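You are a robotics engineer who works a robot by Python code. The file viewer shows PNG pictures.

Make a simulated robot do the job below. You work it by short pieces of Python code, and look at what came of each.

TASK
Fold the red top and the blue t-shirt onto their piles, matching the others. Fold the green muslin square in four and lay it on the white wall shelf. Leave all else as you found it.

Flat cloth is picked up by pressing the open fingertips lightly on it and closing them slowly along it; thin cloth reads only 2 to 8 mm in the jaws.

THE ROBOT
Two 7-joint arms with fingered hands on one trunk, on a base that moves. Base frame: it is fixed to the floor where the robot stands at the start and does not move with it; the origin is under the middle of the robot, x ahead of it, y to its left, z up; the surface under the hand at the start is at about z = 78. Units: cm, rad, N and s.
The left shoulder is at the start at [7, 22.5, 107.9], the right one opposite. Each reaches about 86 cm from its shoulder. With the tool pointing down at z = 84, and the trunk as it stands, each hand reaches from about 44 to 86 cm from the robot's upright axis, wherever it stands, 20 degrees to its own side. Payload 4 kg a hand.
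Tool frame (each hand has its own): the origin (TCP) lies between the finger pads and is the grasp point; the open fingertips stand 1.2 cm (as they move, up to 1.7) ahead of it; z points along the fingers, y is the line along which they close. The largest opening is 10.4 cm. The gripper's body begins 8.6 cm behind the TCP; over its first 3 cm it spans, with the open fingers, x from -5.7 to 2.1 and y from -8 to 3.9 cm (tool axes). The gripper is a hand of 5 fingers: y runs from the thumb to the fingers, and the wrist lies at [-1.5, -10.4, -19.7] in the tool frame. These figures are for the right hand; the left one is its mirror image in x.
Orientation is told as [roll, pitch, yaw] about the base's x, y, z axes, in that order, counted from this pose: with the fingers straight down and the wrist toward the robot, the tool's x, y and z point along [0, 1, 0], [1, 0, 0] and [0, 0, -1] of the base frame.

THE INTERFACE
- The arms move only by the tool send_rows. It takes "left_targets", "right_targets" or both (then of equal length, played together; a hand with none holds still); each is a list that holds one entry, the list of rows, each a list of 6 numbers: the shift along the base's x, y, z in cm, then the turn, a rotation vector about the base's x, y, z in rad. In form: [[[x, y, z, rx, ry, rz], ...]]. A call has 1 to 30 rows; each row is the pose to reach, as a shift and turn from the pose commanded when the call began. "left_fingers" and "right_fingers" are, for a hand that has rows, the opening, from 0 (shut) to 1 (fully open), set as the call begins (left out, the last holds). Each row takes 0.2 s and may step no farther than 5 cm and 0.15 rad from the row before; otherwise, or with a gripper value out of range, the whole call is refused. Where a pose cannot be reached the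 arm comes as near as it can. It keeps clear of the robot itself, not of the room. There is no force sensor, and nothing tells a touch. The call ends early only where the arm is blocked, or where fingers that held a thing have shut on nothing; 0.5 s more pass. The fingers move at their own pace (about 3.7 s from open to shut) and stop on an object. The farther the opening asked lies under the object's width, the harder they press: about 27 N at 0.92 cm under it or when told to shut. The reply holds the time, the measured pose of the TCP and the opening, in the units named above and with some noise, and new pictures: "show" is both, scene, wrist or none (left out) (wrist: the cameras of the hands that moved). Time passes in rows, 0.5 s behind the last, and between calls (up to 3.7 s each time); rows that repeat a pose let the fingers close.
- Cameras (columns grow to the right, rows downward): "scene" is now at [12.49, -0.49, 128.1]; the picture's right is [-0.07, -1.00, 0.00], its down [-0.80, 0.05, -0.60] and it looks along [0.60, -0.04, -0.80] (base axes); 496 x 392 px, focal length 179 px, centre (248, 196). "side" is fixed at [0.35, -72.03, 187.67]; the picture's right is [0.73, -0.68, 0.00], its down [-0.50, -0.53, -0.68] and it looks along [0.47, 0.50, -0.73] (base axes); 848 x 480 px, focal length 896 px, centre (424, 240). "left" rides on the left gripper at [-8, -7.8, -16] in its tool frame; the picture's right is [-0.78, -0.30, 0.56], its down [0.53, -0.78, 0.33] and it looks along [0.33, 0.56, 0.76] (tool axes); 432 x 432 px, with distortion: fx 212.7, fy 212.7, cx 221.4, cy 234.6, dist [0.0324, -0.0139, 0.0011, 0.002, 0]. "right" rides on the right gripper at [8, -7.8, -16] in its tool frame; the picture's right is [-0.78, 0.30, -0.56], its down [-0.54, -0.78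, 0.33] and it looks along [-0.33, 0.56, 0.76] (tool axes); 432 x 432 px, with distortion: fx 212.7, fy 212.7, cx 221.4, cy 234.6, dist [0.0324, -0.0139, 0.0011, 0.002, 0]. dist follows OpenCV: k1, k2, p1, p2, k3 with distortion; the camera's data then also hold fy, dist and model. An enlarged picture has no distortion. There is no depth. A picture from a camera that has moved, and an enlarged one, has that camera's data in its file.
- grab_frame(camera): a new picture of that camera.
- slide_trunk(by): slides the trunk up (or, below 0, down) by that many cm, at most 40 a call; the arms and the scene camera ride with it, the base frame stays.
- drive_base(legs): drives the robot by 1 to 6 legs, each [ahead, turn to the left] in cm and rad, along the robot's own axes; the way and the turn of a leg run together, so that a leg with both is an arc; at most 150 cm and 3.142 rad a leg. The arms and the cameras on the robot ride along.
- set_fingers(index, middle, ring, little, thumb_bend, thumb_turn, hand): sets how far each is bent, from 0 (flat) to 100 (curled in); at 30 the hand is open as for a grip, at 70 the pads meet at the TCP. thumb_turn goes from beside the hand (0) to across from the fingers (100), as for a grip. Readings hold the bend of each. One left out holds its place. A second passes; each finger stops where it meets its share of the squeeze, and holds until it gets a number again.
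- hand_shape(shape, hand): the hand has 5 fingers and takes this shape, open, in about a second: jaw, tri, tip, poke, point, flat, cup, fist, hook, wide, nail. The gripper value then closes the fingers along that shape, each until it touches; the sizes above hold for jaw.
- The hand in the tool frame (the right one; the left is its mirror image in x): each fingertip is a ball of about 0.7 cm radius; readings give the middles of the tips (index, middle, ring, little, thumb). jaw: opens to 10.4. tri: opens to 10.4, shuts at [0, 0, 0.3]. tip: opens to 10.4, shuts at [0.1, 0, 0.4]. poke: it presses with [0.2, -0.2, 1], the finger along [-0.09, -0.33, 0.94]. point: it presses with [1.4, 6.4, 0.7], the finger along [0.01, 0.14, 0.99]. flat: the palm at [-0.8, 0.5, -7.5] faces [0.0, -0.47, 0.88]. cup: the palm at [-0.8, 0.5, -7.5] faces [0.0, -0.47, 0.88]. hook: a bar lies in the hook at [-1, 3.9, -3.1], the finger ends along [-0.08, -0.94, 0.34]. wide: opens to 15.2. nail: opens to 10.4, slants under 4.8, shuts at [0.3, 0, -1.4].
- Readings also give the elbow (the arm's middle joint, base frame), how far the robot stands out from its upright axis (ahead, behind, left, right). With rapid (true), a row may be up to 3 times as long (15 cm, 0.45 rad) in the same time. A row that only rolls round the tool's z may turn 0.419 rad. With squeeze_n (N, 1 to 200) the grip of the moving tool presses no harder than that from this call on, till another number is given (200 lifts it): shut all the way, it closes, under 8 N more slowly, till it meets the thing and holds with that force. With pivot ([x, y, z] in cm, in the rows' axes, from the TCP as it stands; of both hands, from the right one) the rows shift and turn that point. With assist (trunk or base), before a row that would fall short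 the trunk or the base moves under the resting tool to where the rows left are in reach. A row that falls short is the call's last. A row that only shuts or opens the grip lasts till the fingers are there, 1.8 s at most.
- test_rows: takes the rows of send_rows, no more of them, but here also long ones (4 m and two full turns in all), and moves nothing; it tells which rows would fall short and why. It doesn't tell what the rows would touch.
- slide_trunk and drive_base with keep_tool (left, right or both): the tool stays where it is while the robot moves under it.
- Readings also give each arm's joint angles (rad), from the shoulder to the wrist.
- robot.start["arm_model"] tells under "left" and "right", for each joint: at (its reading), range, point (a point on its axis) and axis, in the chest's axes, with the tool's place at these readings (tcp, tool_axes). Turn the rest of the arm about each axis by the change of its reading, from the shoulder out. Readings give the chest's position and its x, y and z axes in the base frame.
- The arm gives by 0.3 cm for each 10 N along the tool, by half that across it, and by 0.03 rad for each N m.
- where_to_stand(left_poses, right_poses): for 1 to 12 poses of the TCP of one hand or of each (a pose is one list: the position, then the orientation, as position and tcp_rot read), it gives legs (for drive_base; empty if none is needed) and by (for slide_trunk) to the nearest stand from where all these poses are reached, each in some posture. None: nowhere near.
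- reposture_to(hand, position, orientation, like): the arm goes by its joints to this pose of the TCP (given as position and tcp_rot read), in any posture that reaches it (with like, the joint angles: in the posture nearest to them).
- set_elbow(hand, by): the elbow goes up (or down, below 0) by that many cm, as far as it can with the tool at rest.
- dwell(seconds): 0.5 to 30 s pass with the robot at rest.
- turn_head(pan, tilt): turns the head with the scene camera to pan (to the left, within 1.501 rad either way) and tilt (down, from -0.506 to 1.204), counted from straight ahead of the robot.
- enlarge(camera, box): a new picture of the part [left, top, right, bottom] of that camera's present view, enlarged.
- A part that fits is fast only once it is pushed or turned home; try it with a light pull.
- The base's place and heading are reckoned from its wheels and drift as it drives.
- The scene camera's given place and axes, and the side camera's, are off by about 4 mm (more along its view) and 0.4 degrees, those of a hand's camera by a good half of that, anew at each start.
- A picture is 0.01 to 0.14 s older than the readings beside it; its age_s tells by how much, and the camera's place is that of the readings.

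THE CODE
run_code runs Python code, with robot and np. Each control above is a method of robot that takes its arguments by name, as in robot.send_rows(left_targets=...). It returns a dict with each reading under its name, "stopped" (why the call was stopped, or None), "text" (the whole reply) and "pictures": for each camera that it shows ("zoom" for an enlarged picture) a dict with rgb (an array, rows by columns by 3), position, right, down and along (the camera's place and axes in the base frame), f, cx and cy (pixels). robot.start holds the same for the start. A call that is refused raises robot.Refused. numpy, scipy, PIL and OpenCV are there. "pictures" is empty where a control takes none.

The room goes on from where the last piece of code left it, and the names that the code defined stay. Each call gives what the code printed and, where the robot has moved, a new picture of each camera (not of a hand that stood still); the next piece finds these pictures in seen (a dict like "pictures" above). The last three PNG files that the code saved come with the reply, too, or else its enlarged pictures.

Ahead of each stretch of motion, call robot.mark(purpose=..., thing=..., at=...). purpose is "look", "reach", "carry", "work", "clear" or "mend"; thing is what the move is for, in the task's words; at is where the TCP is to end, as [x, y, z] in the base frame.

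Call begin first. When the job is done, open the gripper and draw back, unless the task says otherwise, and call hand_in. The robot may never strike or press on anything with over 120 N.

Request:
begin()

```text
The code runs in /workdir/runs/start0.
time: 0.0
left_position: [51.86, 26.67, 98.21]
left_tcp_rot: [0.0, 0.0, -0.002]
left_grip_width: 10.37
left_shape: jaw
left_bend: [30.0, 30.0, 30.0, 30.0, 30.0, 97.0]
left_fingertips: [[-0.51, 5.8, 0.31], [1.05, 5.92, 0.39], [2.75, 6.0, 0.03], [4.29, 5.77, -1.97], [-0.06, -5.92, 0.2]]
left_joint angles: [1.178, 0.991, -0.735, 2.065, 1.084, -1.7, 0.812]
left_elbow: [25.3, 49.4, 101.9]
right_position: [52.18, -24.39, 89.12]
right_tcp_rot: [0.0, 0.0, -0.002]
right_grip_width: 10.37
right_shape: jaw
right_bend: [30.0, 30.0, 30.0, 30.0, 30.0, 97.0]
right_fingertips: [[0.6, 5.81, 0.29], [-1.14, 5.88, 0.38], [-2.83, 5.89, 0.03], [-4.28, 5.61, -1.91], [0.01, -5.86, 0.1]]
right_joint angles: [0.819, 0.864, -0.597, 2.117, 0.803, -1.665, 0.791]
right_elbow: [24.4, -46.9, 93.9]
trunk travel left (down, up): [-57.4, 36.6]
robot x, y, heading: [0.15, -0.14, 0.0]
stands out: [60.0, 27.0, 57.0, 55.0]
chest position: [0.02, 0.01, 107.89]
chest axes: [[1.0, 0.0, -0.0002], [0.0, 1.0, 0.0], [0.0002, 0.0, 1.0]]
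head pan, tilt: [-0.068, 0.925]
at 0 s; pictures: scene, right, left, side
```

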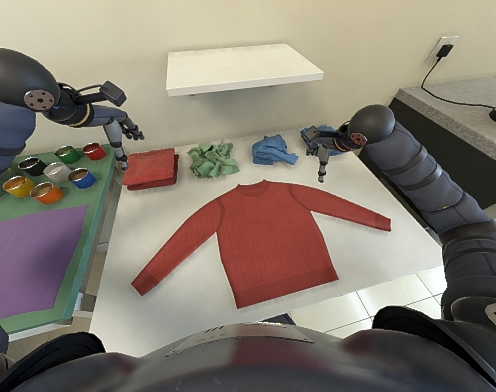

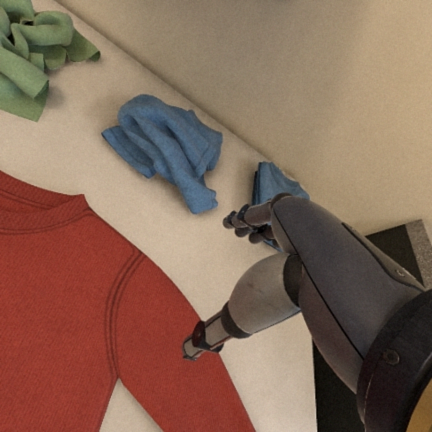

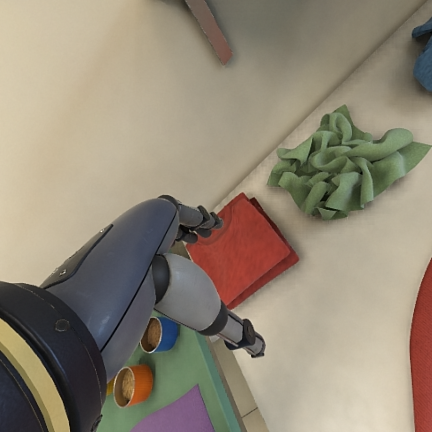

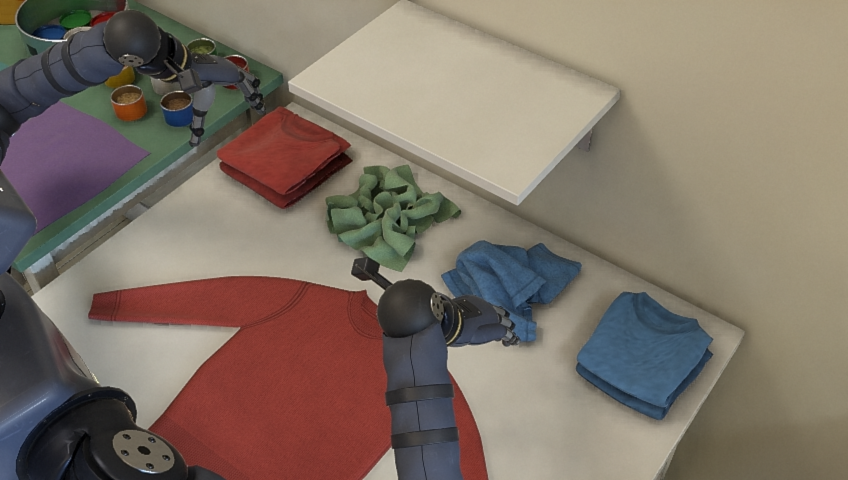

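```python
import numpy as np, cv2, json
from PIL import Image
S=robot.start
print(S.keys())
for k,p in S['pictures'].items():
    print(k,{kk:(vv if kk!='rgb' else vv.shape) for kk,vv in p.items()})
print(S['arm_model'])
a=robot.enlarge(camera='side',box=[200,90,380,220])
b=robot.enlarge(camera='side',box=[555,275,735,430])
c=robot.enlarge(camera='scene',box=[100,110,400,330])
print(a['text'])
```

```text
dict_keys(['stopped', 'text', 'time', 'left_position', 'left_tcp_rot', 'left_grip_width', 'left_shape', 'left_bend', 'left_fingertips', 'left_joint angles', 'left_elbow', 'right_position', 'right_tcp_rot', 'right_grip_width', 'right_shape', 'right_bend', 'right_fingertips', 'right_joint angles', 'right_elbow', 'trunk travel left (down, up)', 'robot x, y, heading', 'stands out', 'chest position', 'chest axes', 'head pan, tilt', 'pictures', 'arm_model'])
scene {'position': array([ 12.49,  -0.49, 128.1 ]), 'right': array([-0.0675, -0.9977,  0.    ]), 'down': array([-0.7973,  0.054 , -0.6012]), 'along': array([ 0.5998, -0.0406, -0.7991]), 'f': 179.1, 'cx': 248.0, 'cy': 196.0, 'age_s': 0.04, 'rgb': (392, 496, 3)}
right {'position': array([ 44.33, -16.36, 105.14]), 'right': array([ 0.2944, -0.7762,  0.5576]), 'down': array([-0.7768, -0.5342, -0.3336]), 'along': array([ 0.5567, -0.3349, -0.7602]), 'f': 212.7, 'cx': 221.4, 'cy': 234.6, 'fy': 212.7, 'dist': array([ 0.0324, -0.0139,  0.0011,  0.002 ,  0.    ]), 'model': 'radial', 'age_s': 0.019, 'rgb': (432, 432, 3)}
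left {'position': array([ 44.06,  18.47, 114.14]), 'right': array([-0.2966, -0.7764, -0.5561]), 'down': array([-0.7761,  0.5353, -0.3334]), 'along': array([ 0.5565,  0.3327, -0.7613]), 'f': 212.7, 'cx': 221.4, 'cy': 234.6, 'fy': 212.7, 'dist': array([ 0.0324, -0.0139,  0.0011,  0.002 ,  0.    ]), 'model': 'radial', 'age_s': 0.044, 'rgb': (432, 432, 3)}
side {'position': array([  0.35, -72.03, 187.67]), 'right': array([ 0.7294, -0.6841,  0.    ]), 'down': array([-0.5004, -0.5335, -0.6819]), 'along': array([ 0.4665,  0.4974, -0.7314]), 'f': 895.7, 'cx': 424.0, 'cy': 240.0, 'age_s': 0.079, 'rgb': (480, 848, 3)}
{'left': {'at': [1.17862, 0.99117, -0.73461, 2.0649, 1.08298, -1.70065, 0.81193], 'range': [[-1.15192, 2.96706], [-0.40143, 2.56563], [-2.56563, 2.56563], [0.03491, 2.51327], [-2.86234, 2.86234], [-2.00713, 2.00713], [-3.00197, 3.00197]], 'point': [[6.98, 15.5, 0.01], [6.98, 22.5, 0.01], [11.99, 30.78, -2.06], [25.29, 49.37, -5.96], [31.56, 43.35, -0.77], [41.39, 28.18, 10.07], [44.7, 28.17, 5.67]], 'axis': [[0.0, -1.0, 0.0], [0.3821, 0.0, 0.9241], [-0.5062, -0.8366, 0.2093], [0.3176, -0.4064, -0.8567], [-0.4659, 0.72, -0.5143], [-0.5807, -0.6874, -0.4363], [-0.6017, 0.0013, 0.7988]], 'slides': [False, False, False, False, False, False, False], 'tcp': [51.82, 26.65, -9.66], 'tool_axes': [[0.0016, 1.0, -0.0005], [1.0, -0.0016, -0.0002], [-0.0002, -0.0005, -1.0]]}, 'right': {'at': [0.81769, 0.86464, -0.59603, 2.11743, 0.80233, -1.66435, 0.79029], 'range': [[-1.15192, 2.96706], [-0.40143, 2.56563], [-2.56563, 2.56563], [0.03491, 2.51327], [-2.86234, 2.86234], [-2.00713, 2.00713], [-3.00197, 3.00197]], 'point': [[6.98, -15.5, 0.01], [6.98, -22.5, 0.01], [11.67, -30.03, -4.39], [24.36, -46.88, -14.01], [31.08, -40.79, -9.52], [41.69, -25.9, 0.96], [45.01, -25.9, -3.43]],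 'axis': [[0.0, -1.0, 0.0], [-0.6838, 0.0, -0.7297], [0.4735, -0.7609, -0.4437], [-0.0756, -0.537, 0.8402], [0.5035, 0.7067, 0.497], [0.5662, -0.7044, 0.428], [0.6027, -0.0004, -0.798]], 'slides': [False, False, False, False, False, False, False], 'tcp': [52.16, -24.4, -18.75], 'tool_axes': [[0.0011, 1.0, 0.0003], [1.0, -0.0011, 0.0011], [0.0011, 0.0003, -1.0]]}}
3.69 times; it has an f, cx and cy of its own
at 0 s; pictures: 002_zoom.png, 003_zoom.png, 004_zoom.png
```

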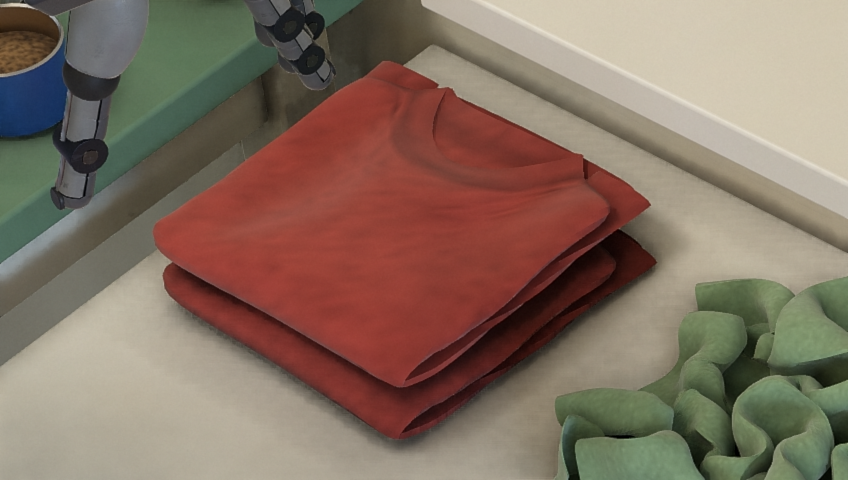

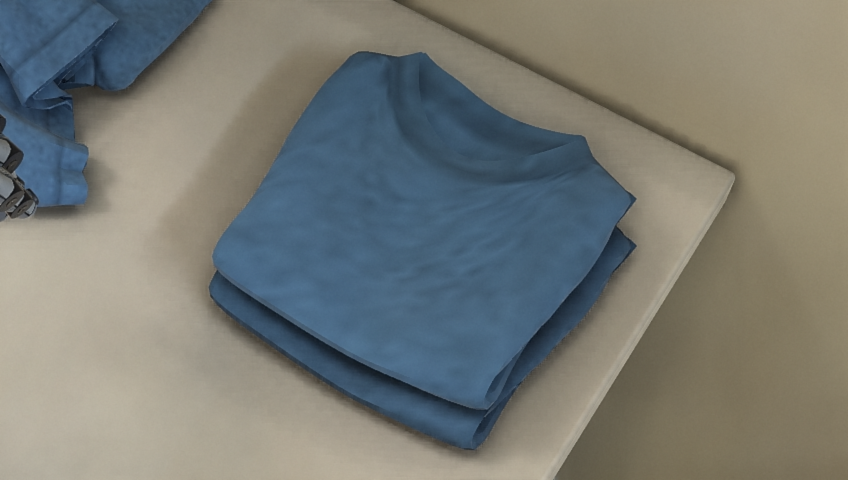

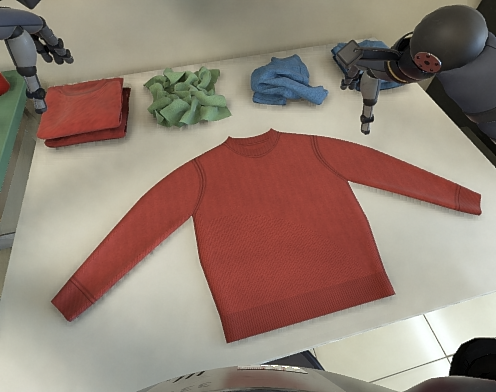

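```python
from scipy.spatial.transform import Rotation as Rot
from PIL import ImageDraw
def proj(p,P):
    P=np.asarray(P,float); d=P-np.array(p['position'])
    X=d@np.array(p['right']);Y=d@np.array(p['down']);Z=d@np.array(p['along'])
    Z=np.where(Z<1e-3,1e-3,Z)
    x=X/Z;y=Y/Z
    if 'dist' in p and p['dist'] is not None:
        k1,k2,p1,p2,k3=p['dist'];r2=x*x+y*y; r2=np.minimum(r2,4)
        f=1+k1*r2+k2*r2*r2
        x,y=x*f+2*p1*x*y+p2*(r2+2*x*x), y*f+p1*(r2+2*y*y)+2*p2*x*y
    return np.stack([p['f']*x+p['cx'],p.get('fy',p['f'])*y+p['cy']],-1)
def ray(p,u,v):
    x=(u-p['cx'])/p['f'];y=(v-p['cy'])/p.get('fy',p['f'])
    if 'dist' in p and p['dist'] is not None:
        K=np.array([[p['f'],0,p['cx']],[0,p.get('fy',p['f']),p['cy']],[0,0,1.]])
        x,y=cv2.undistortPoints(np.array([[[u,v]]],float),K,np.array(p['dist']))[0,0]
    d=np.array(p['along'])+x*np.array(p['right'])+y*np.array(p['down'])
    return np.array(p['position']),d/np.linalg.norm(d)
def bp(p,u,v,z=78):
    o,d=ray(p,u,v); return o+d*(z-o[2])/d[2]
def tri(*obs):
    A=np.zeros((3,3));b=np.zeros(3);rs=[]
    for p,u,v in obs:
        o,d=ray(p,u,v);M=np.eye(3)-np.outer(d,d);A+=M;b+=M@o;rs.append((o,d))
    X=np.linalg.solve(A,b)
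    return X.round(2),[round(float(np.linalg.norm(np.cross(X-o,d))),2) for o,d in rs]
def ortho(p,z=78,xr=(10,85),yr=(-65,55),s=8,grid=10,pts=None):
    xs=np.arange(xr[1],xr[0],-1/s);ys=np.arange(yr[1],yr[0],-1/s)
    Y,X=np.meshgrid(ys,xs)
    uv=proj(p,np.stack([X,Y,np.full_like(X,z)],-1)).astype(np.float32)
    im=cv2.remap(np.ascontiguousarray(p['rgb']),uv[...,0]-0.0,uv[...,1]-0.0,cv2.INTER_CUBIC)
    I=Image.fromarray(im);D=ImageDraw.Draw(I,'RGBA')
    if grid:
        for x in range(int(np.ceil(xr[0]/grid)*grid),int(xr[1])+1,grid):
            r=(xr[1]-x)*s;D.line([(0,r),(I.width,r)],fill=(255,255,0,70));D.text((2,r-11),str(x),fill=(0,0,0,255))
        for y in range(int(np.ceil(yr[0]/grid)*grid),int(yr[1])+1,grid):
            c=(yr[1]-y)*s;D.line([(c,0),(c,I.height)],fill=(255,255,0,70));D.text((c+2,2),str(y),fill=(0,0,0,255))
    if pts is not None:
        for q in pts:
            c=(yr[1]-q[1])*s;r=(xr[1]-q[0])*s;D.ellipse([c-3,r-3,c+3,r+3],outline=(0,255,255,255))
    return I
P0=S['pictures']
zs=robot.enlarge(camera='scene',box=[80,110,450,380])['pictures']['zoom']
ortho(P0['scene']).save('o1.png');ortho(P0['side']).save('o2.png')
sc=P0['scene'];sd=P0['side']
print('cuffL',tri((sc,131.5,284),(sd,93,294)),tri((sc,142,295),(sd,89,319)))
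print('pitL',tri((sc,217,232),(sd,240,328)))
print('collar',tri((sc,238,185),(sd,365,291)))
print('shelf',tri((sc,166,89),(sd,289,82)),tri((sc,324,72),(sd,520,197)),tri((sc,286,43),(sd,621,90)),tri((sc,168,53),(sd,403,-1)))
```

```text
cuffL (array([23.18, 26.38, 81.78]), [0.03, 0.03]) (array([20.87, 24.29, 79.72]), [0.12, 0.12])
pitL (array([36.38,  7.07, 79.7 ]), [0.14, 0.14])
collar (array([55.38,  0.39, 78.41]), [0.29, 0.29])
shelf (array([ 55.99,  14.74, 111.01]), [0.24, 0.24]) (array([ 62.61, -22.81, 111.08]), [0.08, 0.08]) (array([ 88.17, -18.19, 111.2 ]), [0.2, 0.2]) (array([ 81.96,  19.57, 110.85]), [0.33, 0.33])
at 0 s; pictures: o1.png, o2.png
```

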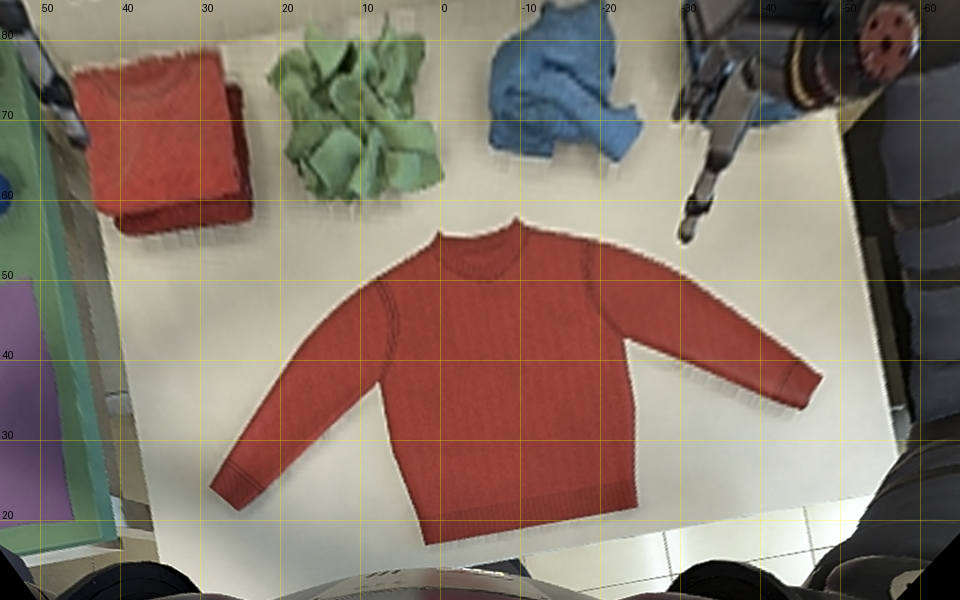

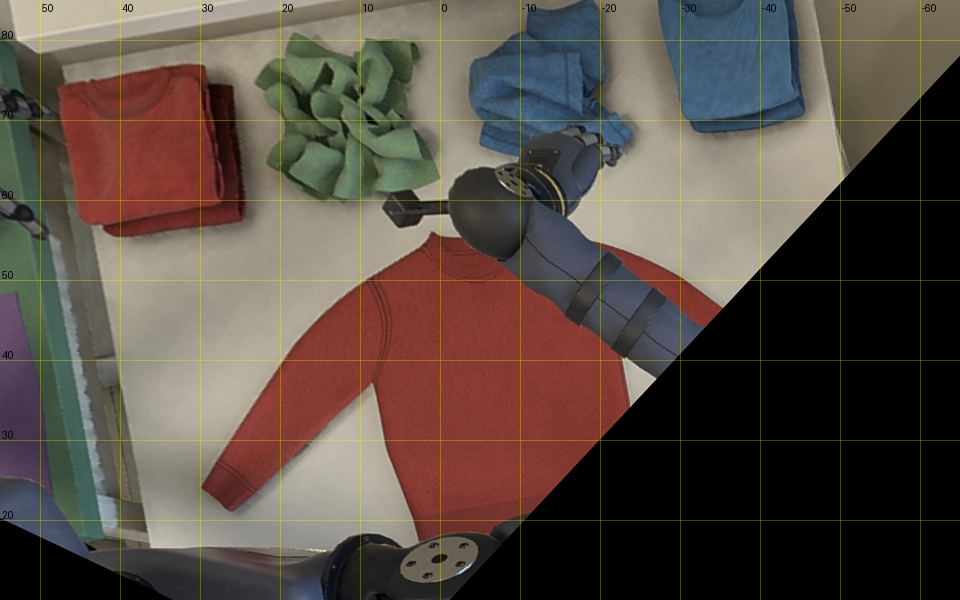

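```python
a=robot.enlarge(camera='right',box=[0,140,180,320])
b=robot.enlarge(camera='right',box=[85,80,325,270])
c=robot.enlarge(camera='left',box=[180,170,320,310])
```

```text
at 0 s; pictures: 006_zoom.png, 007_zoom.png, 008_zoom.png
```

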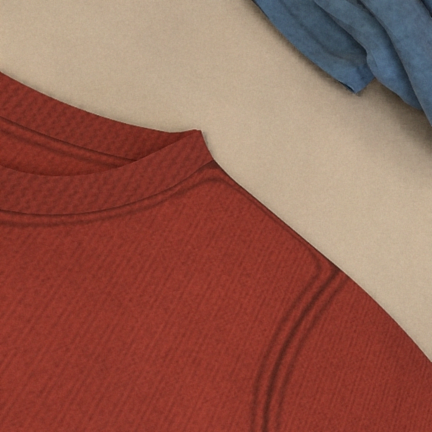

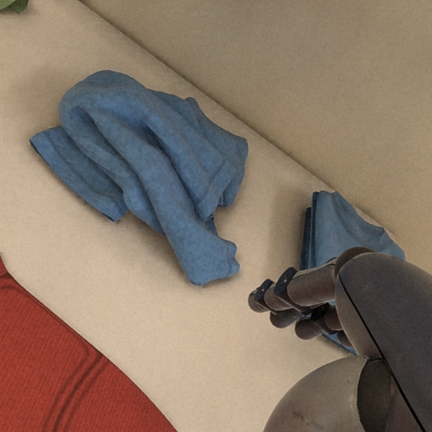

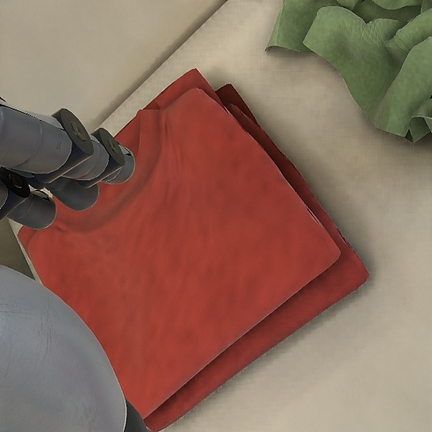

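```python
a=robot.enlarge(camera='side',box=[310,155,480,280])
b=robot.enlarge(camera='side',box=[425,230,600,355])
c=robot.enlarge(camera='side',box=[70,255,260,360])
```

```text
at 0 s; pictures: 009_zoom.png, 010_zoom.png, 011_zoom.png
```

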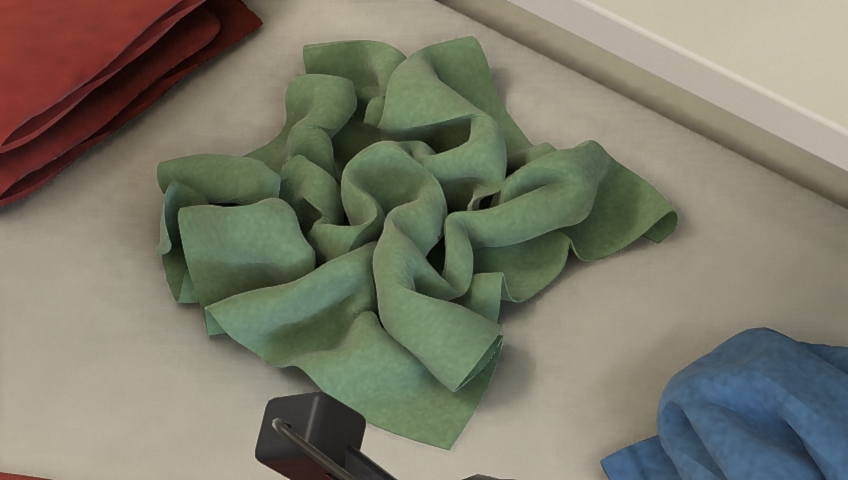

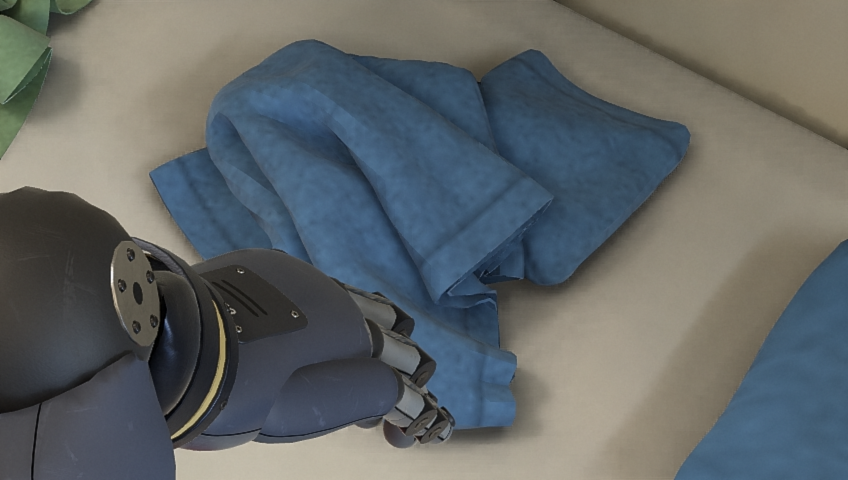

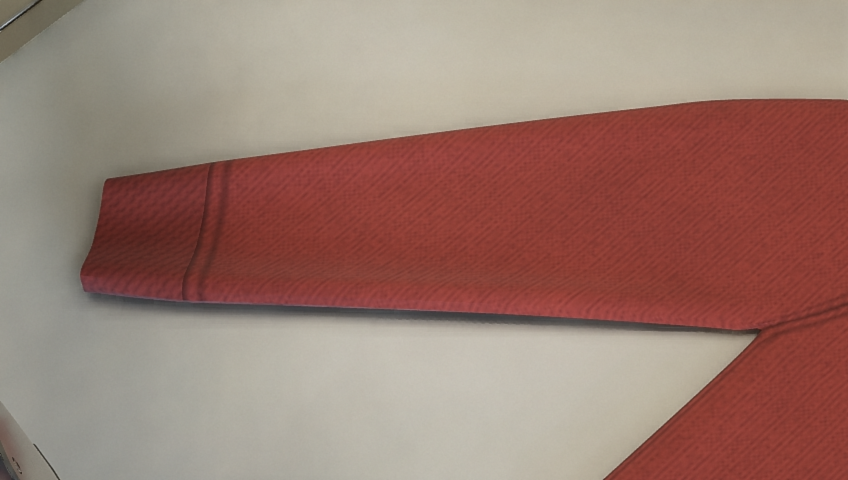

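```python
TH=np.radians(10.0)
RT=Rot.from_euler('z',TH).as_matrix()   # table->base
def T2B(p): return np.asarray(p,float)@RT.T
def B2T(p): return np.asarray(p,float)@RT
def orthoT(p,z=78,ur=(8,88),vr=(-65,45),s=8,grid=10,pts=None,lines=None):
    us=np.arange(ur[1],ur[0],-1/s);vs=np.arange(vr[1],vr[0],-1/s)
    V,U=np.meshgrid(vs,us)
    uv=proj(p,T2B(np.stack([U,V,np.full_like(U,z)],-1))).astype(np.float32)
    im=cv2.remap(np.ascontiguousarray(p['rgb']),uv[...,0]-0.5,uv[...,1]-0.5,cv2.INTER_CUBIC)
    I=Image.fromarray(im);D=ImageDraw.Draw(I,'RGBA')
    if grid:
        for x in range(int(np.ceil(ur[0]/grid)*grid),int(ur[1])+1,grid):
            r=(ur[1]-x)*s;D.line([(0,r),(I.width,r)],fill=(255,255,0,70));D.text((2,r-11),str(x),fill=(0,0,0,255))
        for y in range(int(np.ceil(vr[0]/grid)*grid),int(vr[1])+1,grid):
            c=(vr[1]-y)*s;D.line([(c,0),(c,I.height)],fill=(255,255,0,70));D.text((c+2,2),str(y),fill=(0,0,0,255))
    if pts is not None:
        for q in pts:
            c=(vr[1]-q[1])*s;r=(ur[1]-q[0])*s;D.ellipse([c-3,r-3,c+3,r+3],outline=(0,255,255,255))
    return I
orthoT(zs,ur=(8,88),vr=(-65,45)).save('o1.png')
orthoT(P0['side'],ur=(8,88),vr=(-65,45)).save('o2.png')
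zr=robot.enlarge(camera='side',box=[200,90,380,220])['pictures']['zoom']
zl=robot.enlarge(camera='left',box=[180,170,320,310])['pictures']['zoom']
def triT(*o):
    X,e=tri(*o); return B2T(X).round(2),e
print('red pile top near right',triT((zr,405,387),(zl,341,256)))
print('red pile low near right',triT((zr,401,438),(zl,369,278)))
print('red pile hem corner',triT((zr,651,204),(zl,196,68)))
print('red pile low hem corner',triT((zr,657,262),(zl,230,84)))
print('red pile collar R',triT((zr,583,154),(zl,139,110)))
zc=robot.enlarge(camera='right',box=[0,140,180,320])['pictures']['zoom']
z4=robot.enlarge(camera='scene',box=[220,160,320,230])['pictures']['zoom']
Image.fromarray(z4['rgb']).save('z4.png')
```

```text
red pile top near right (array([59.96, 12.33, 83.08]), [0.2, 0.2])
red pile low near right (array([59.11, 12.14, 80.66]), [0.17, 0.17])
red pile hem corner (array([76.45, 11.67, 82.54]), [0.42, 0.42])
red pile low hem corner (array([75.58, 10.77, 79.99]), [0.37, 0.37])
red pile collar R (array([76.78, 16.2 , 83.1 ]), [0.45, 0.45])
at 0 s; pictures: o1.png, o2.png, z4.png
```

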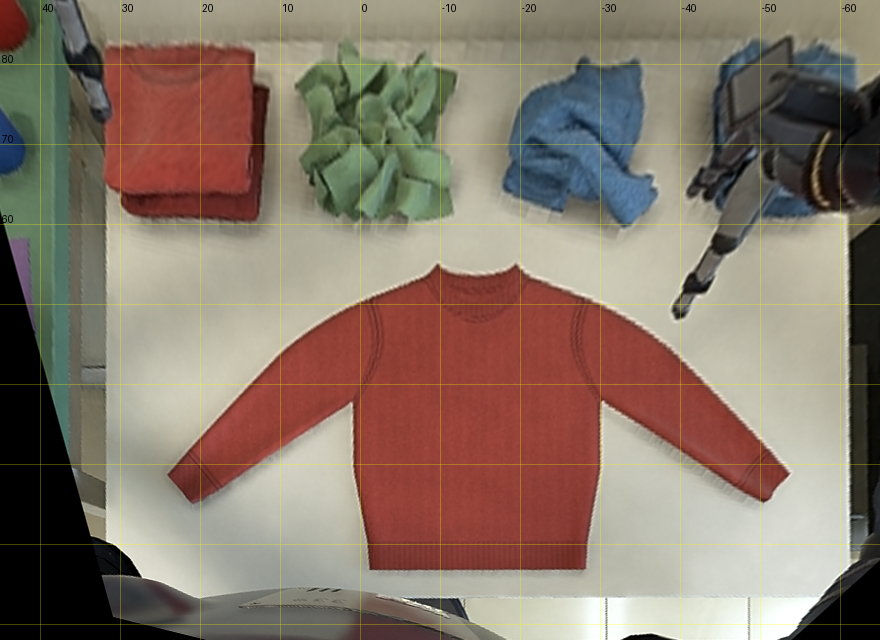

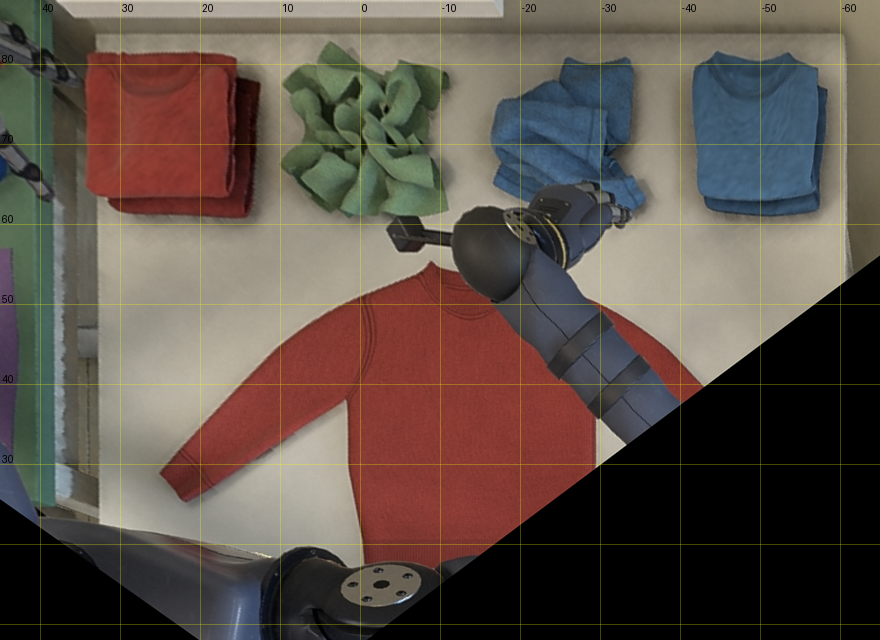

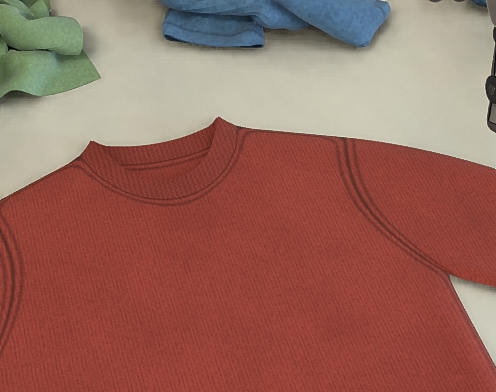

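```python
AM=S['arm_model']
from scipy.optimize import least_squares
R0=np.array([[0,1,0],[1,0,0],[0,0,-1.]]).T   # columns: tool axes in base at zero rpy
def rpy2R(rpy): return Rot.from_euler('xyz',rpy).as_matrix()@R0
def R2rpy(R): return Rot.from_matrix(R@R0.T).as_euler('xyz')
def fk(h,q,full=False):
    m=AM[h];R=np.eye(3);t=np.zeros(3);pts=[];axs=[]
    for i in range(7):
        a=np.array(m['axis'][i]);a=a/np.linalg.norm(a);p=np.array(m['point'][i])
        pts.append(R@p+t);axs.append(R@a)
        Ri=Rot.from_rotvec(a*(q[i]-m['at'][i])).as_matrix()
        t=t+R@(p-Ri@p);R=R@Ri
    P=R@np.array(m['tcp'])+t;RR=R@np.array(m['tool_axes']).T
    return (P,RR,np.array(pts),np.array(axs)) if full else (P,RR)
def ik(h,P,R,q0=None,it=60):
    m=AM[h];lo,hi=np.array(m['range']).T;q=np.array(m['at'] if q0 is None else q0,float);qn=np.array(m['at'])
    for k in range(it):
        p,r,pts,ax=fk(h,q,True)
        e=np.r_[(P-p)/20,Rot.from_matrix(R@r.T).as_rotvec()]
        if np.linalg.norm(e)<2e-3: break
        J=np.r_[np.cross(ax,p-pts).T/20,ax.T]
        w=np.ones(7)
        for _ in range(3):
            Jw=J*w;dq=w*(Jw.T@np.linalg.solve(Jw@Jw.T+0.003*np.eye(6),e))
            bad=((q+dq>hi-0.05)&(dq>0))|((q+dq<lo+0.05)&(dq<0))
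            if not (bad&(w>0.1)).any(): break
            w[bad]=0.02
        dq*=min(1,0.4/np.abs(dq).max())
        q=np.clip(q+dq,lo+0.04,hi-0.04)
    return q,np.linalg.norm(e)
for ch in (108,120,130):
  for yaw in (0,45,90):
    print('chest',ch,'yaw',yaw)
    for y in (15,0,-15,-30):
        row=''
        for x in range(25,90,5):
            q,e=ik('right',np.array([x,y,79.-ch]),rpy2R([0,0,np.radians(yaw)]))
            row+=' #' if e<0.01 else ' .'
        print('%4d'%y,row)
r=robot.test_rows(right_targets=[[[-20,0,-9,0,0,0]]]);print(r['text'])
r=robot.test_rows(right_targets=[[[-20,10,-9,0,0,1.0]]]);print(r['text'])
```

```text
chest 108 yaw 0
  15  . # # # # # # # # . . . .
   0  . # # # # # # # # # # . .
 -15  . . . # # # # # # # # # .
 -30  . . . # # # # # # # # # .
chest 108 yaw 45
  15  # # # # # # # # # . . . .
   0  . . # # # # # # # # # . .
 -15  . . . # # # # # # # # . .
 -30  . # # # # # # # # # # . .
chest 108 yaw 90
  15  # # # # # # # # . . . . .
   0  # # # # # # # # # . . . .
 -15  . # # # # # # # # . . . .
 -30  # # # # # # # # # . . . .
chest 120 yaw 0
  15  # # # # # # # # . . . . .
   0  # # # # # # # # # # . . .
 -15  . # # # # # # # # # # . .
 -30  . # # # # # # # # # # . .
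chest 120 yaw 45
  15  # # # # # # # # # . . . .
   0  # # # # # # # # # # . . .
 -15  . # # # # # # # # # . . .
 -30  # # # # # # # # # # . . .
chest 120 yaw 90
  15  # # # # # # # . . . . . .
   0  # # # # # # # # # . . . .
 -15  # # # # # # # # # . . . .
 -30  # # # # # # # # . . . . .
chest 130 yaw 0
  15  # # # # # # # . . . . . .
   0  # # # # # # # # # . . . .
 -15  # # # # # # # # # # . . .
 -30  # # # # # # # # # # . . .
chest 130 yaw 45
  15  # # # # # # # # . . . . .
   0  # # # # # # # # # . . . .
 -15  # # # # # # # # # . . . .
 -30  # # # # # # # # # . . . .
chest 130 yaw 90
  15  # # # # # # . . . . . . .
   0  # # # # # # # # . . . . .
 -15  # # # # # # # # . . . . .
 -30  # # # # # # # . . . . . .
right hand would fall short: row 1 (row 1: joint 4 at its end (1 is at the shoulder); short by 9.1 cm and 0.0 rad; the last pose is in reach with the trunk moved by 15.0 cm; with assist the robot looks for a place from which the rows are in reach)
right fingertips at the last pose, as now bent (base frame): [[38.0, -23.8, 79.8], [38.1, -25.5, 79.7], [38.1, -27.2, 80.1], [37.9, -28.7, 82.0], [26.3, -24.4, 79.9]]
right hand would fall short: row 1 (row 1: joint 4 at its end (1 is at the shoulder); short by 3.6 cm and 0.14 rad; the last pose is in reach with the trunk moved by 5.0 cm; with assist the robot looks for a place from which the rows are in reach)
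right fingertips at the last pose, as now bent (base frame): [[34.8, -9.2, 79.8], [36.3, -10.0, 79.7], [37.7, -10.9, 80.1], [38.9, -11.9, 82.0], [29.0, -19.3, 79.9]]
at 0 s; pictures: scene, side
```

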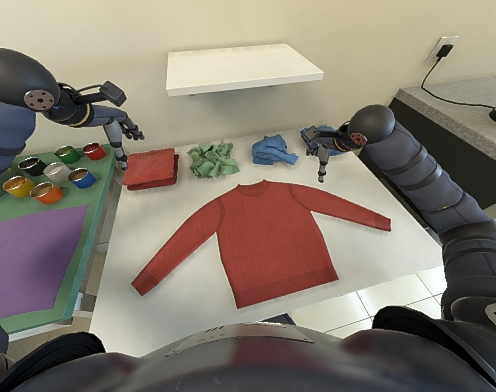

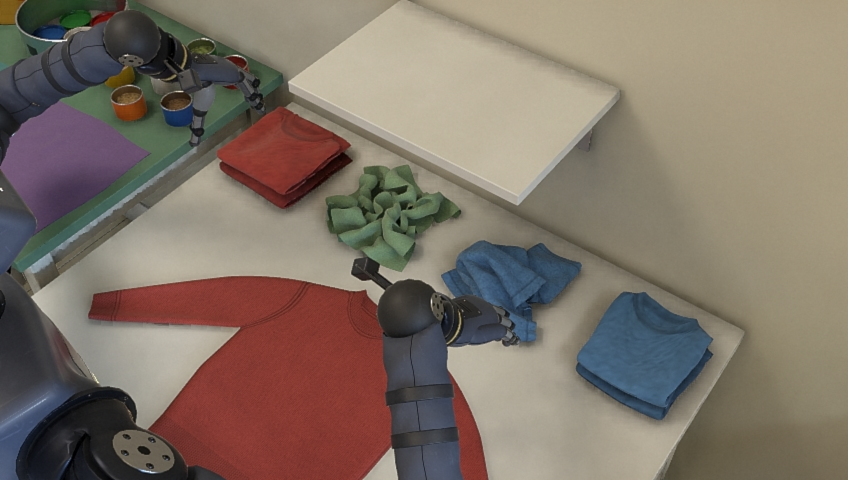

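```python
from scipy.spatial.transform import Slerp
from scipy.interpolate import PchipInterpolator
CMD={};LAST={}
def sync(r,hs=('left','right')):
    for h in hs:
        CMD[h]=(np.array(r[h+'_position'],float),rpy2R(r[h+'_tcp_rot']))
    LAST['r']=r
def RotT(yaw=0,pitch=0,roll=0):
    # degrees, table frame; pitch>0 = fingers point along the tool's forward (+y) side
    return RT@Rot.from_euler('z',yaw,degrees=True).as_matrix()@Rot.from_euler('y',-pitch,degrees=True).as_matrix()@Rot.from_euler('x',roll,degrees=True).as_matrix()@R0
def poseT(h,r=None):
    r=r or LAST['r'];R=rpy2R(r[h+'_tcp_rot'])
    e=Rot.from_matrix(RT.T@R@R0.T).as_euler('xyz',degrees=True)
    return B2T(r[h+'_position']).round(2),np.array([e[2],-e[1],e[0]]).round(1)
def rep(r):
    LAST['r']=r
    print('t',r['time'],'stopped:',r['stopped'])
    for h in ('left','right'):
        p,e=poseT(h,r)
        print(' ',h,p,e,'err',(p-B2T(CMD[h][0])).round(2),'w',r[h+'_grip_width'],'elb',B2T(r[h+'_elbow']).round(0))
def base_T(r=None):
    r=r or LAST['r'];x,y,hd=r['robot x, y, heading'];return B2T([x,y,0])[:2].round(2),round(np.degrees(hd-TH),2),r['chest position'][2]
robot.mark(purpose='reach',thing='red top',at=list(T2B([46.8,-28.3,80])))
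r=robot.drive_base(legs=[[-14,0.1745]]);print(r['stopped'])
r=robot.slide_trunk(by=16,keep_tool='both');sync(r);rep(r);print(base_T());print(r['text'])
```

```text
None
t 4.5 stopped: None
  left [37.58 27.98 98.12] [-0.1 -0.1  0. ] err [0. 0. 0.] w 10.37 elb [  6.  52. 113.]
  right [ 37.95 -23.09  89.  ] [ 0. -0.  0.] err [0. 0. 0.] w 10.37 elb [  5. -45. 105.]
(array([-14.16,   1.47]), np.float64(0.31), 123.72)
time: 4.5
left_position: [32.15, 34.08, 98.12]
left_tcp_rot: [0.0, 0.002, 0.173]
left_grip_width: 10.37
left_shape: jaw
left_bend: [30.0, 30.0, 30.0, 30.0, 30.0, 97.0]
left_fingertips: [[-0.51, 5.8, 0.31], [1.05, 5.92, 0.39], [2.75, 6.0, 0.03], [4.29, 5.77, -1.97], [-0.06, -5.92, 0.2]]
left_joint angles: [0.806, 1.061, -0.853, 2.1, 0.785, -1.342, 0.892]
left_elbow: [-2.9, 52.2, 112.6]
right_position: [41.38, -16.15, 89.0]
right_tcp_rot: [0.0, 0.0, 0.175]
right_grip_width: 10.37
right_shape: jaw
right_bend: [30.0, 30.0, 30.0, 30.0, 30.0, 97.0]
right_fingertips: [[0.6, 5.81, 0.29], [-1.14, 5.88, 0.38], [-2.83, 5.89, 0.03], [-4.28, 5.61, -1.91], [0.01, -5.86, 0.1]]
right_joint angles: [0.494, 0.862, -0.714, 2.0, 0.51, -1.285, 0.824]
right_elbow: [12.6, -43.9, 104.7]
trunk travel left (down, up): [-73.4, 20.6]
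robot x, y, heading: [-14.2, -1.01, 0.18]
stands out: [60.0, 27.0, 58.0, 55.0]
chest position: [-14.23, -1.2, 123.72]
chest axes: [[0.9847, 0.1742, -0.0001], [-0.1742, 0.9847, 0.0], [0.0001, 0.0, 1.0]]
head pan, tilt: [-0.068, 0.925]
at 5 s; pictures: scene, right, left, side
```

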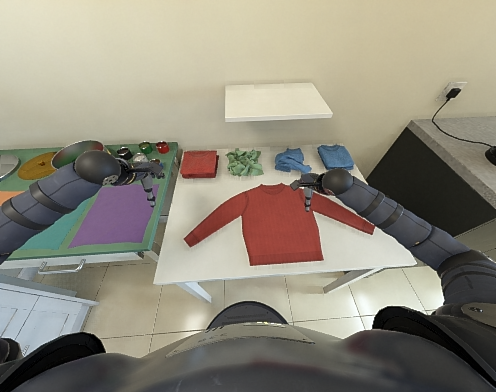

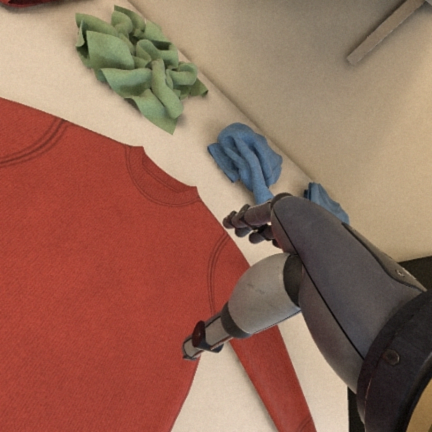

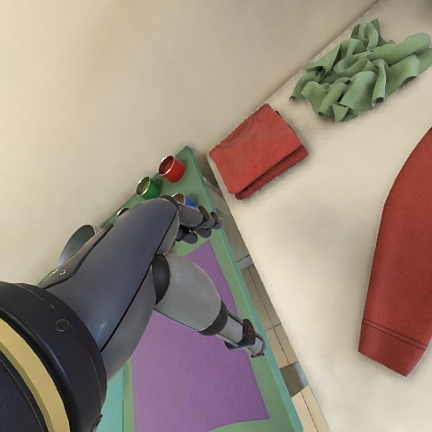

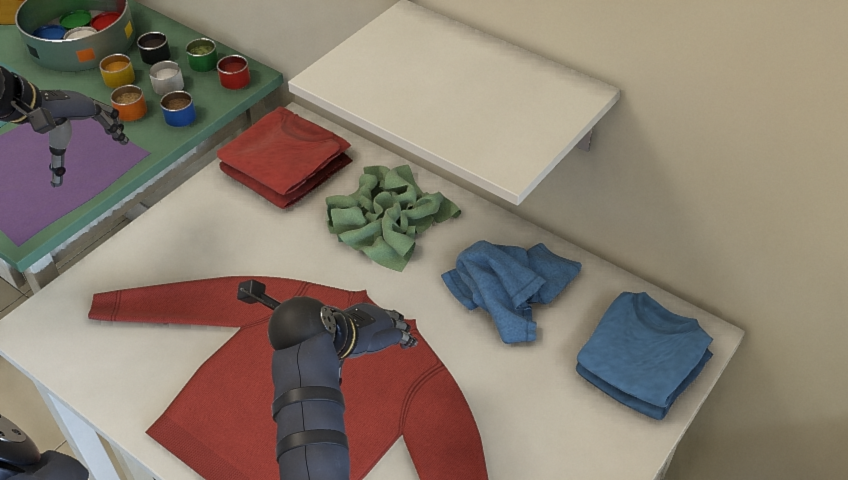

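```python
def zoom(cam,box): return robot.enlarge(camera=cam,box=[int(b) for b in box])['pictures']['zoom']
def zoomT(cam,ur,vr,z=78,pic=None):
    p=pic or robot.grab_frame(camera=cam)['pictures'][cam]
    c=proj(p,T2B([[u,v,zz] for u in ur for v in vr for zz in (z,z+4)]))
    H,W=p['rgb'].shape[:2]
    return zoom(cam,[max(0,c[:,0].min()),max(0,c[:,1].min()),min(W,c[:,0].max()+1),min(H,c[:,1].max()+1)])
P1=dict(seen)
z1=zoomT('scene',(10,85),(-63,34))
orthoT(z1,ur=(8,88),vr=(-65,45)).save('o1.png')
orthoT(P1['right'],ur=(25,65),vr=(-45,10),s=16,grid=5).save('o2.png')
orthoT(P1['left'],ur=(20,88),vr=(-15,40),s=10,grid=5).save('o3.png')
print('collarR', triT((P1['right'],197,186.5),(P1['side'],416.5,319)))
print('collarL', triT((P1['right'],142.5,146.5),(P1['side'],366,290.5)))
print('pitR', triT((P1['right'],201,349),(P1['side'],402,435)))
print('greencorner', triT((P1['right'],172.5,135),(P1['side'],401,271)),triT((P1['right'],172.5,135),(P0['right'],37.5,122)))
print('collarR', triT((P1['right'],197,186.5),(P0['right'],84,194.5)))
```

```text
collarR (array([ 54.81, -19.34,  78.84]), [0.25, 0.25])
collarL (array([54.76, -9.43, 78.63]), [0.21, 0.21])
pitR (array([ 34.98, -29.81,  80.1 ]), [2.14, 2.14])
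greencorner (array([ 61.21, -11.48,  78.59]), [0.36, 0.36]) (array([ 61.44, -11.65,  77.98]), [0.01, 0.01])
collarR (array([ 54.77, -19.49,  78.49]), [0.04, 0.04])
at 5 s; pictures: o1.png, o2.png, o3.png
```

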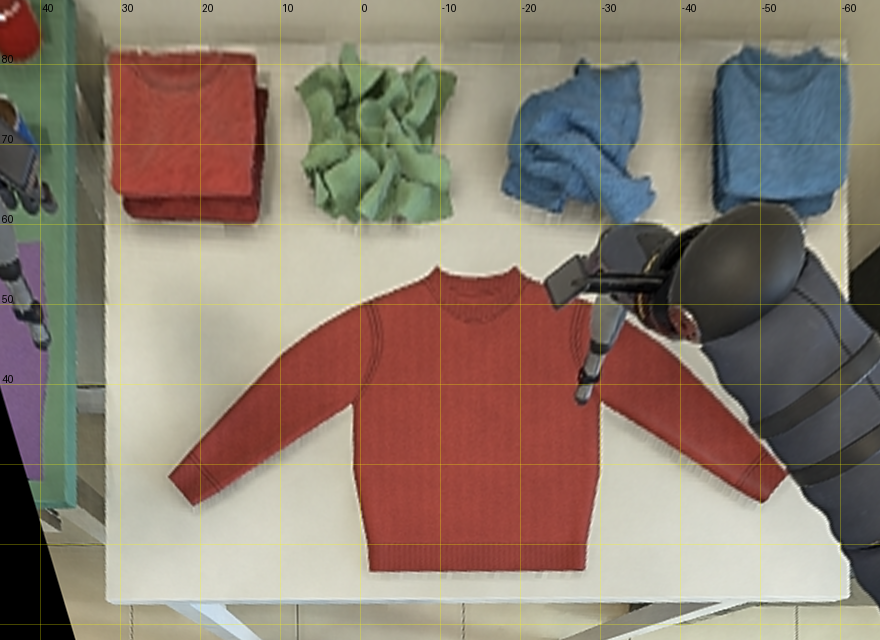

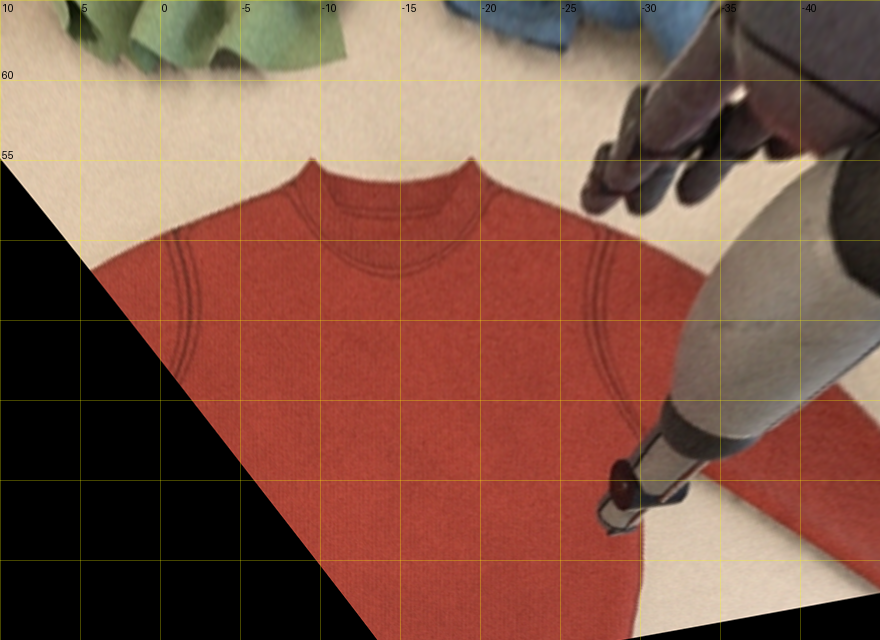

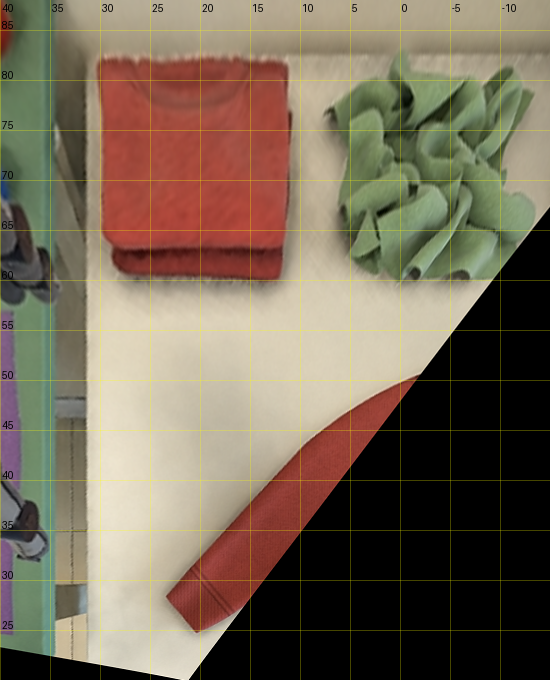

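```python
def plan(h,wps,n,ease=True,ts=None):
    """wps: list of (posT, R or None); returns n absolute poses along a smooth path"""
    P=[B2T(CMD[h][0])];Rs=[CMD[h][1]]
    for w in wps:
        P.append(np.array(w[0],float));Rs.append(Rs[-1] if len(w)<2 or w[1] is None else w[1])
    P=np.array(P);RR=Rot.from_matrix(np.array(Rs))
    if ts is None:
        d=np.maximum(np.linalg.norm(np.diff(P,axis=0),axis=1),(RR[1:]*RR[:-1].inv()).magnitude()*28)+1e-3
        s=np.r_[0,np.cumsum(d)];s/=s[-1]
    else: s=np.r_[0,ts]/ts[-1]
    f=PchipInterpolator(s,P,axis=0);sl=Slerp(s,RR)
    t=np.arange(1,n+1)/n
    if ease and n>=4:
        k=min(2.0,n/4);w=np.minimum(1,np.minimum((np.arange(n)+0.75)/k,(n-np.arange(n)-0.25)/k));t=np.cumsum(w)/w.sum()
    t=np.clip(t,0,1)
    return [(T2B(f(x)),sl(x).as_matrix()) for x in t]
def torows(h,poses):
    p0,r0=CMD[h]
    return [[*map(float,p-p0),*map(float,Rot.from_matrix(R@r0.T).as_rotvec())] for p,R in poses]
def steps(h,poses):
    pp=[CMD[h]]+poses
    return max(np.linalg.norm(b[0]-a[0]) for a,b in zip(pp,pp[1:])),max(Rot.from_matrix(b[1]@a[1].T).magnitude() for a,b in zip(pp,pp[1:]))
def mkposes(L=None,R=None,n=None,speed=3.6,ease=True,ts=None,hold=0,rs=0.135):
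    W={h:w for h,w in (('left',L),('right',R)) if w is not None}
    k=n or 1
    while True:
        PS={h:plan(h,w,k,ease,ts) for h,w in W.items()}
        st=[steps(h,PS[h]) for h in PS]
        if all(a<=(4.95 if n else speed) and b<=(0.148 if n else rs) for a,b in st): break
        k+=1
    for h in PS: PS[h]+= [PS[h][-1]]*hold
    return PS
def play(PS,lf=None,rf=None,show=None,quiet=False,**kw):
    N=len(next(iter(PS.values())))
    for i in range(0,N,30):
        a={}
        for h in PS:
            a[h+'_targets']=[torows(h,PS[h][i:i+30])]
        if i==0:
            if lf is not None: a['left_fingers']=float(lf)
            if rf is not None: a['right_fingers']=float(rf)
        if show and i+30>=N: a['show']=show
        r=robot.send_rows(**a,**kw)
        for h in PS: CMD[h]=PS[h][min(i+30,N)-1]
        LAST['r']=r
        if r['stopped']:
            rep(r);print(r['text'][:600]);sync(r,list(PS));raise RuntimeError('stopped: '+str(r['stopped']))
    if not quiet: rep(r)
    return r
def mv(L=None,R=None,lf=None,rf=None,n=None,speed=3.6,ease=True,ts=None,hold=0,show=None,quiet=False,**kw):
    return play(mkposes(L,R,n,speed,ease,ts,hold),lf,rf,show,quiet,**kw)
def tst(L=None,R=None,**kw):
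    PS=mkposes(L,R,**kw);N=len(next(iter(PS.values())))
    idx=np.unique(np.linspace(0,N-1,min(N,30)).round().astype(int))
    r=robot.test_rows(**{h+'_targets':[torows(h,[PS[h][i] for i in idx])] for h in PS})
    print(N,'rows:',' | '.join(l for l in r['text'].split('\n') if 'fingertips at' not in l))
def cur(h): return B2T(CMD[h][0])
def tips(h,r=None):
    r=r or LAST['r'];R=rpy2R(r[h+'_tcp_rot'])
    return B2T(np.array(r[h+'_position'])+np.array(r[h+'_fingertips'])@R.T).round(2)
def mark(p,t,at): robot.mark(purpose=p,thing=t,at=[float(x) for x in T2B(at).round(1)])
L=[([46.9,-1.5,81.5],RotT(0))];R=[([46.9,-27.4,81.5],RotT(0))]
tst(L,R)
tst(L+[([46.9,-1.5,79.5],),([50,0,100],),([53,8,116],),([40,8,98],),([22,8,81],)],R+[([46.9,-27.4,79.5],),([50,-26,100],),([53,-18,116],),([40,-18,98],),([22,-18,81],)])
```

```text
12 rows: every row is in reach
54 rows: every row is in reach
at 5 s; pictures: scene, side
```

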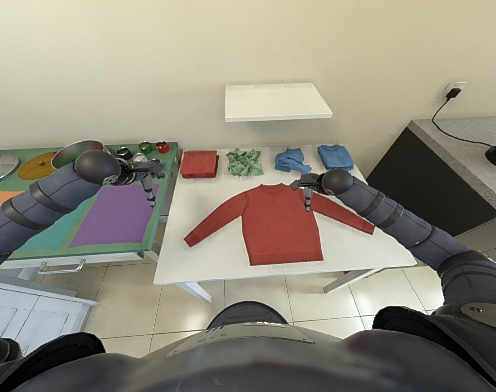

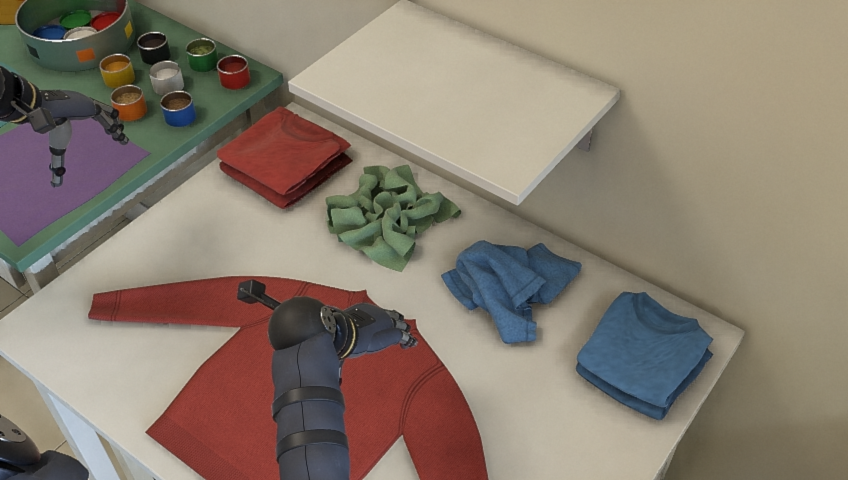

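```python
mark('reach','red top',[46.9,-27.4,79.6])
r=mv([([45,3,87],RotT(0)),([46.9,-1.5,81.2],)],[([45,-26.5,85],RotT(0)),([46.9,-27.4,81.2],)],lf=0.4,rf=0.4)
print(r['left_fingertips'],r['right_fingertips'],r['right_bend'])
print(tips('left'),tips('right'))
```

```text
t 7.5 stopped: None
  left [46.9  -1.53 81.28] [-0.1 -0.1  0. ] err [-0.   -0.03  0.08] w 4.23 elb [ 18.  25. 103.]
  right [ 46.94 -27.42  81.28] [ 0. -0.  0.] err [ 0.04 -0.02  0.08] w 4.14 elb [  8. -42. 103.]
[[-0.62, 2.85, 0.44], [1.01, 2.78, 0.39], [2.73, 2.76, 0.03], [4.3, 2.97, -1.23], [0.0, -2.91, 0.25]] [[0.59, 2.85, 0.37], [-1.14, 2.76, 0.31], [-2.7, 2.84, 0.02], [-4.22, 2.96, -1.17], [0.02, -2.95, 0.31]] [54.0, 54.0, 54.0, 54.0, 53.0, 100.0]
[[49.75 -2.15 80.83]
 [49.68 -0.52 80.88]
 [49.66  1.2  81.24]
 [49.88  2.77 82.5 ]
 [43.99 -1.52 81.04]] [[ 49.79 -26.83  80.91]
 [ 49.7  -28.56  80.97]
 [ 49.78 -30.12  81.26]
 [ 49.9  -31.64  82.45]
 [ 43.99 -27.4   80.97]]
at 8 s; pictures: scene, right, left, side
```

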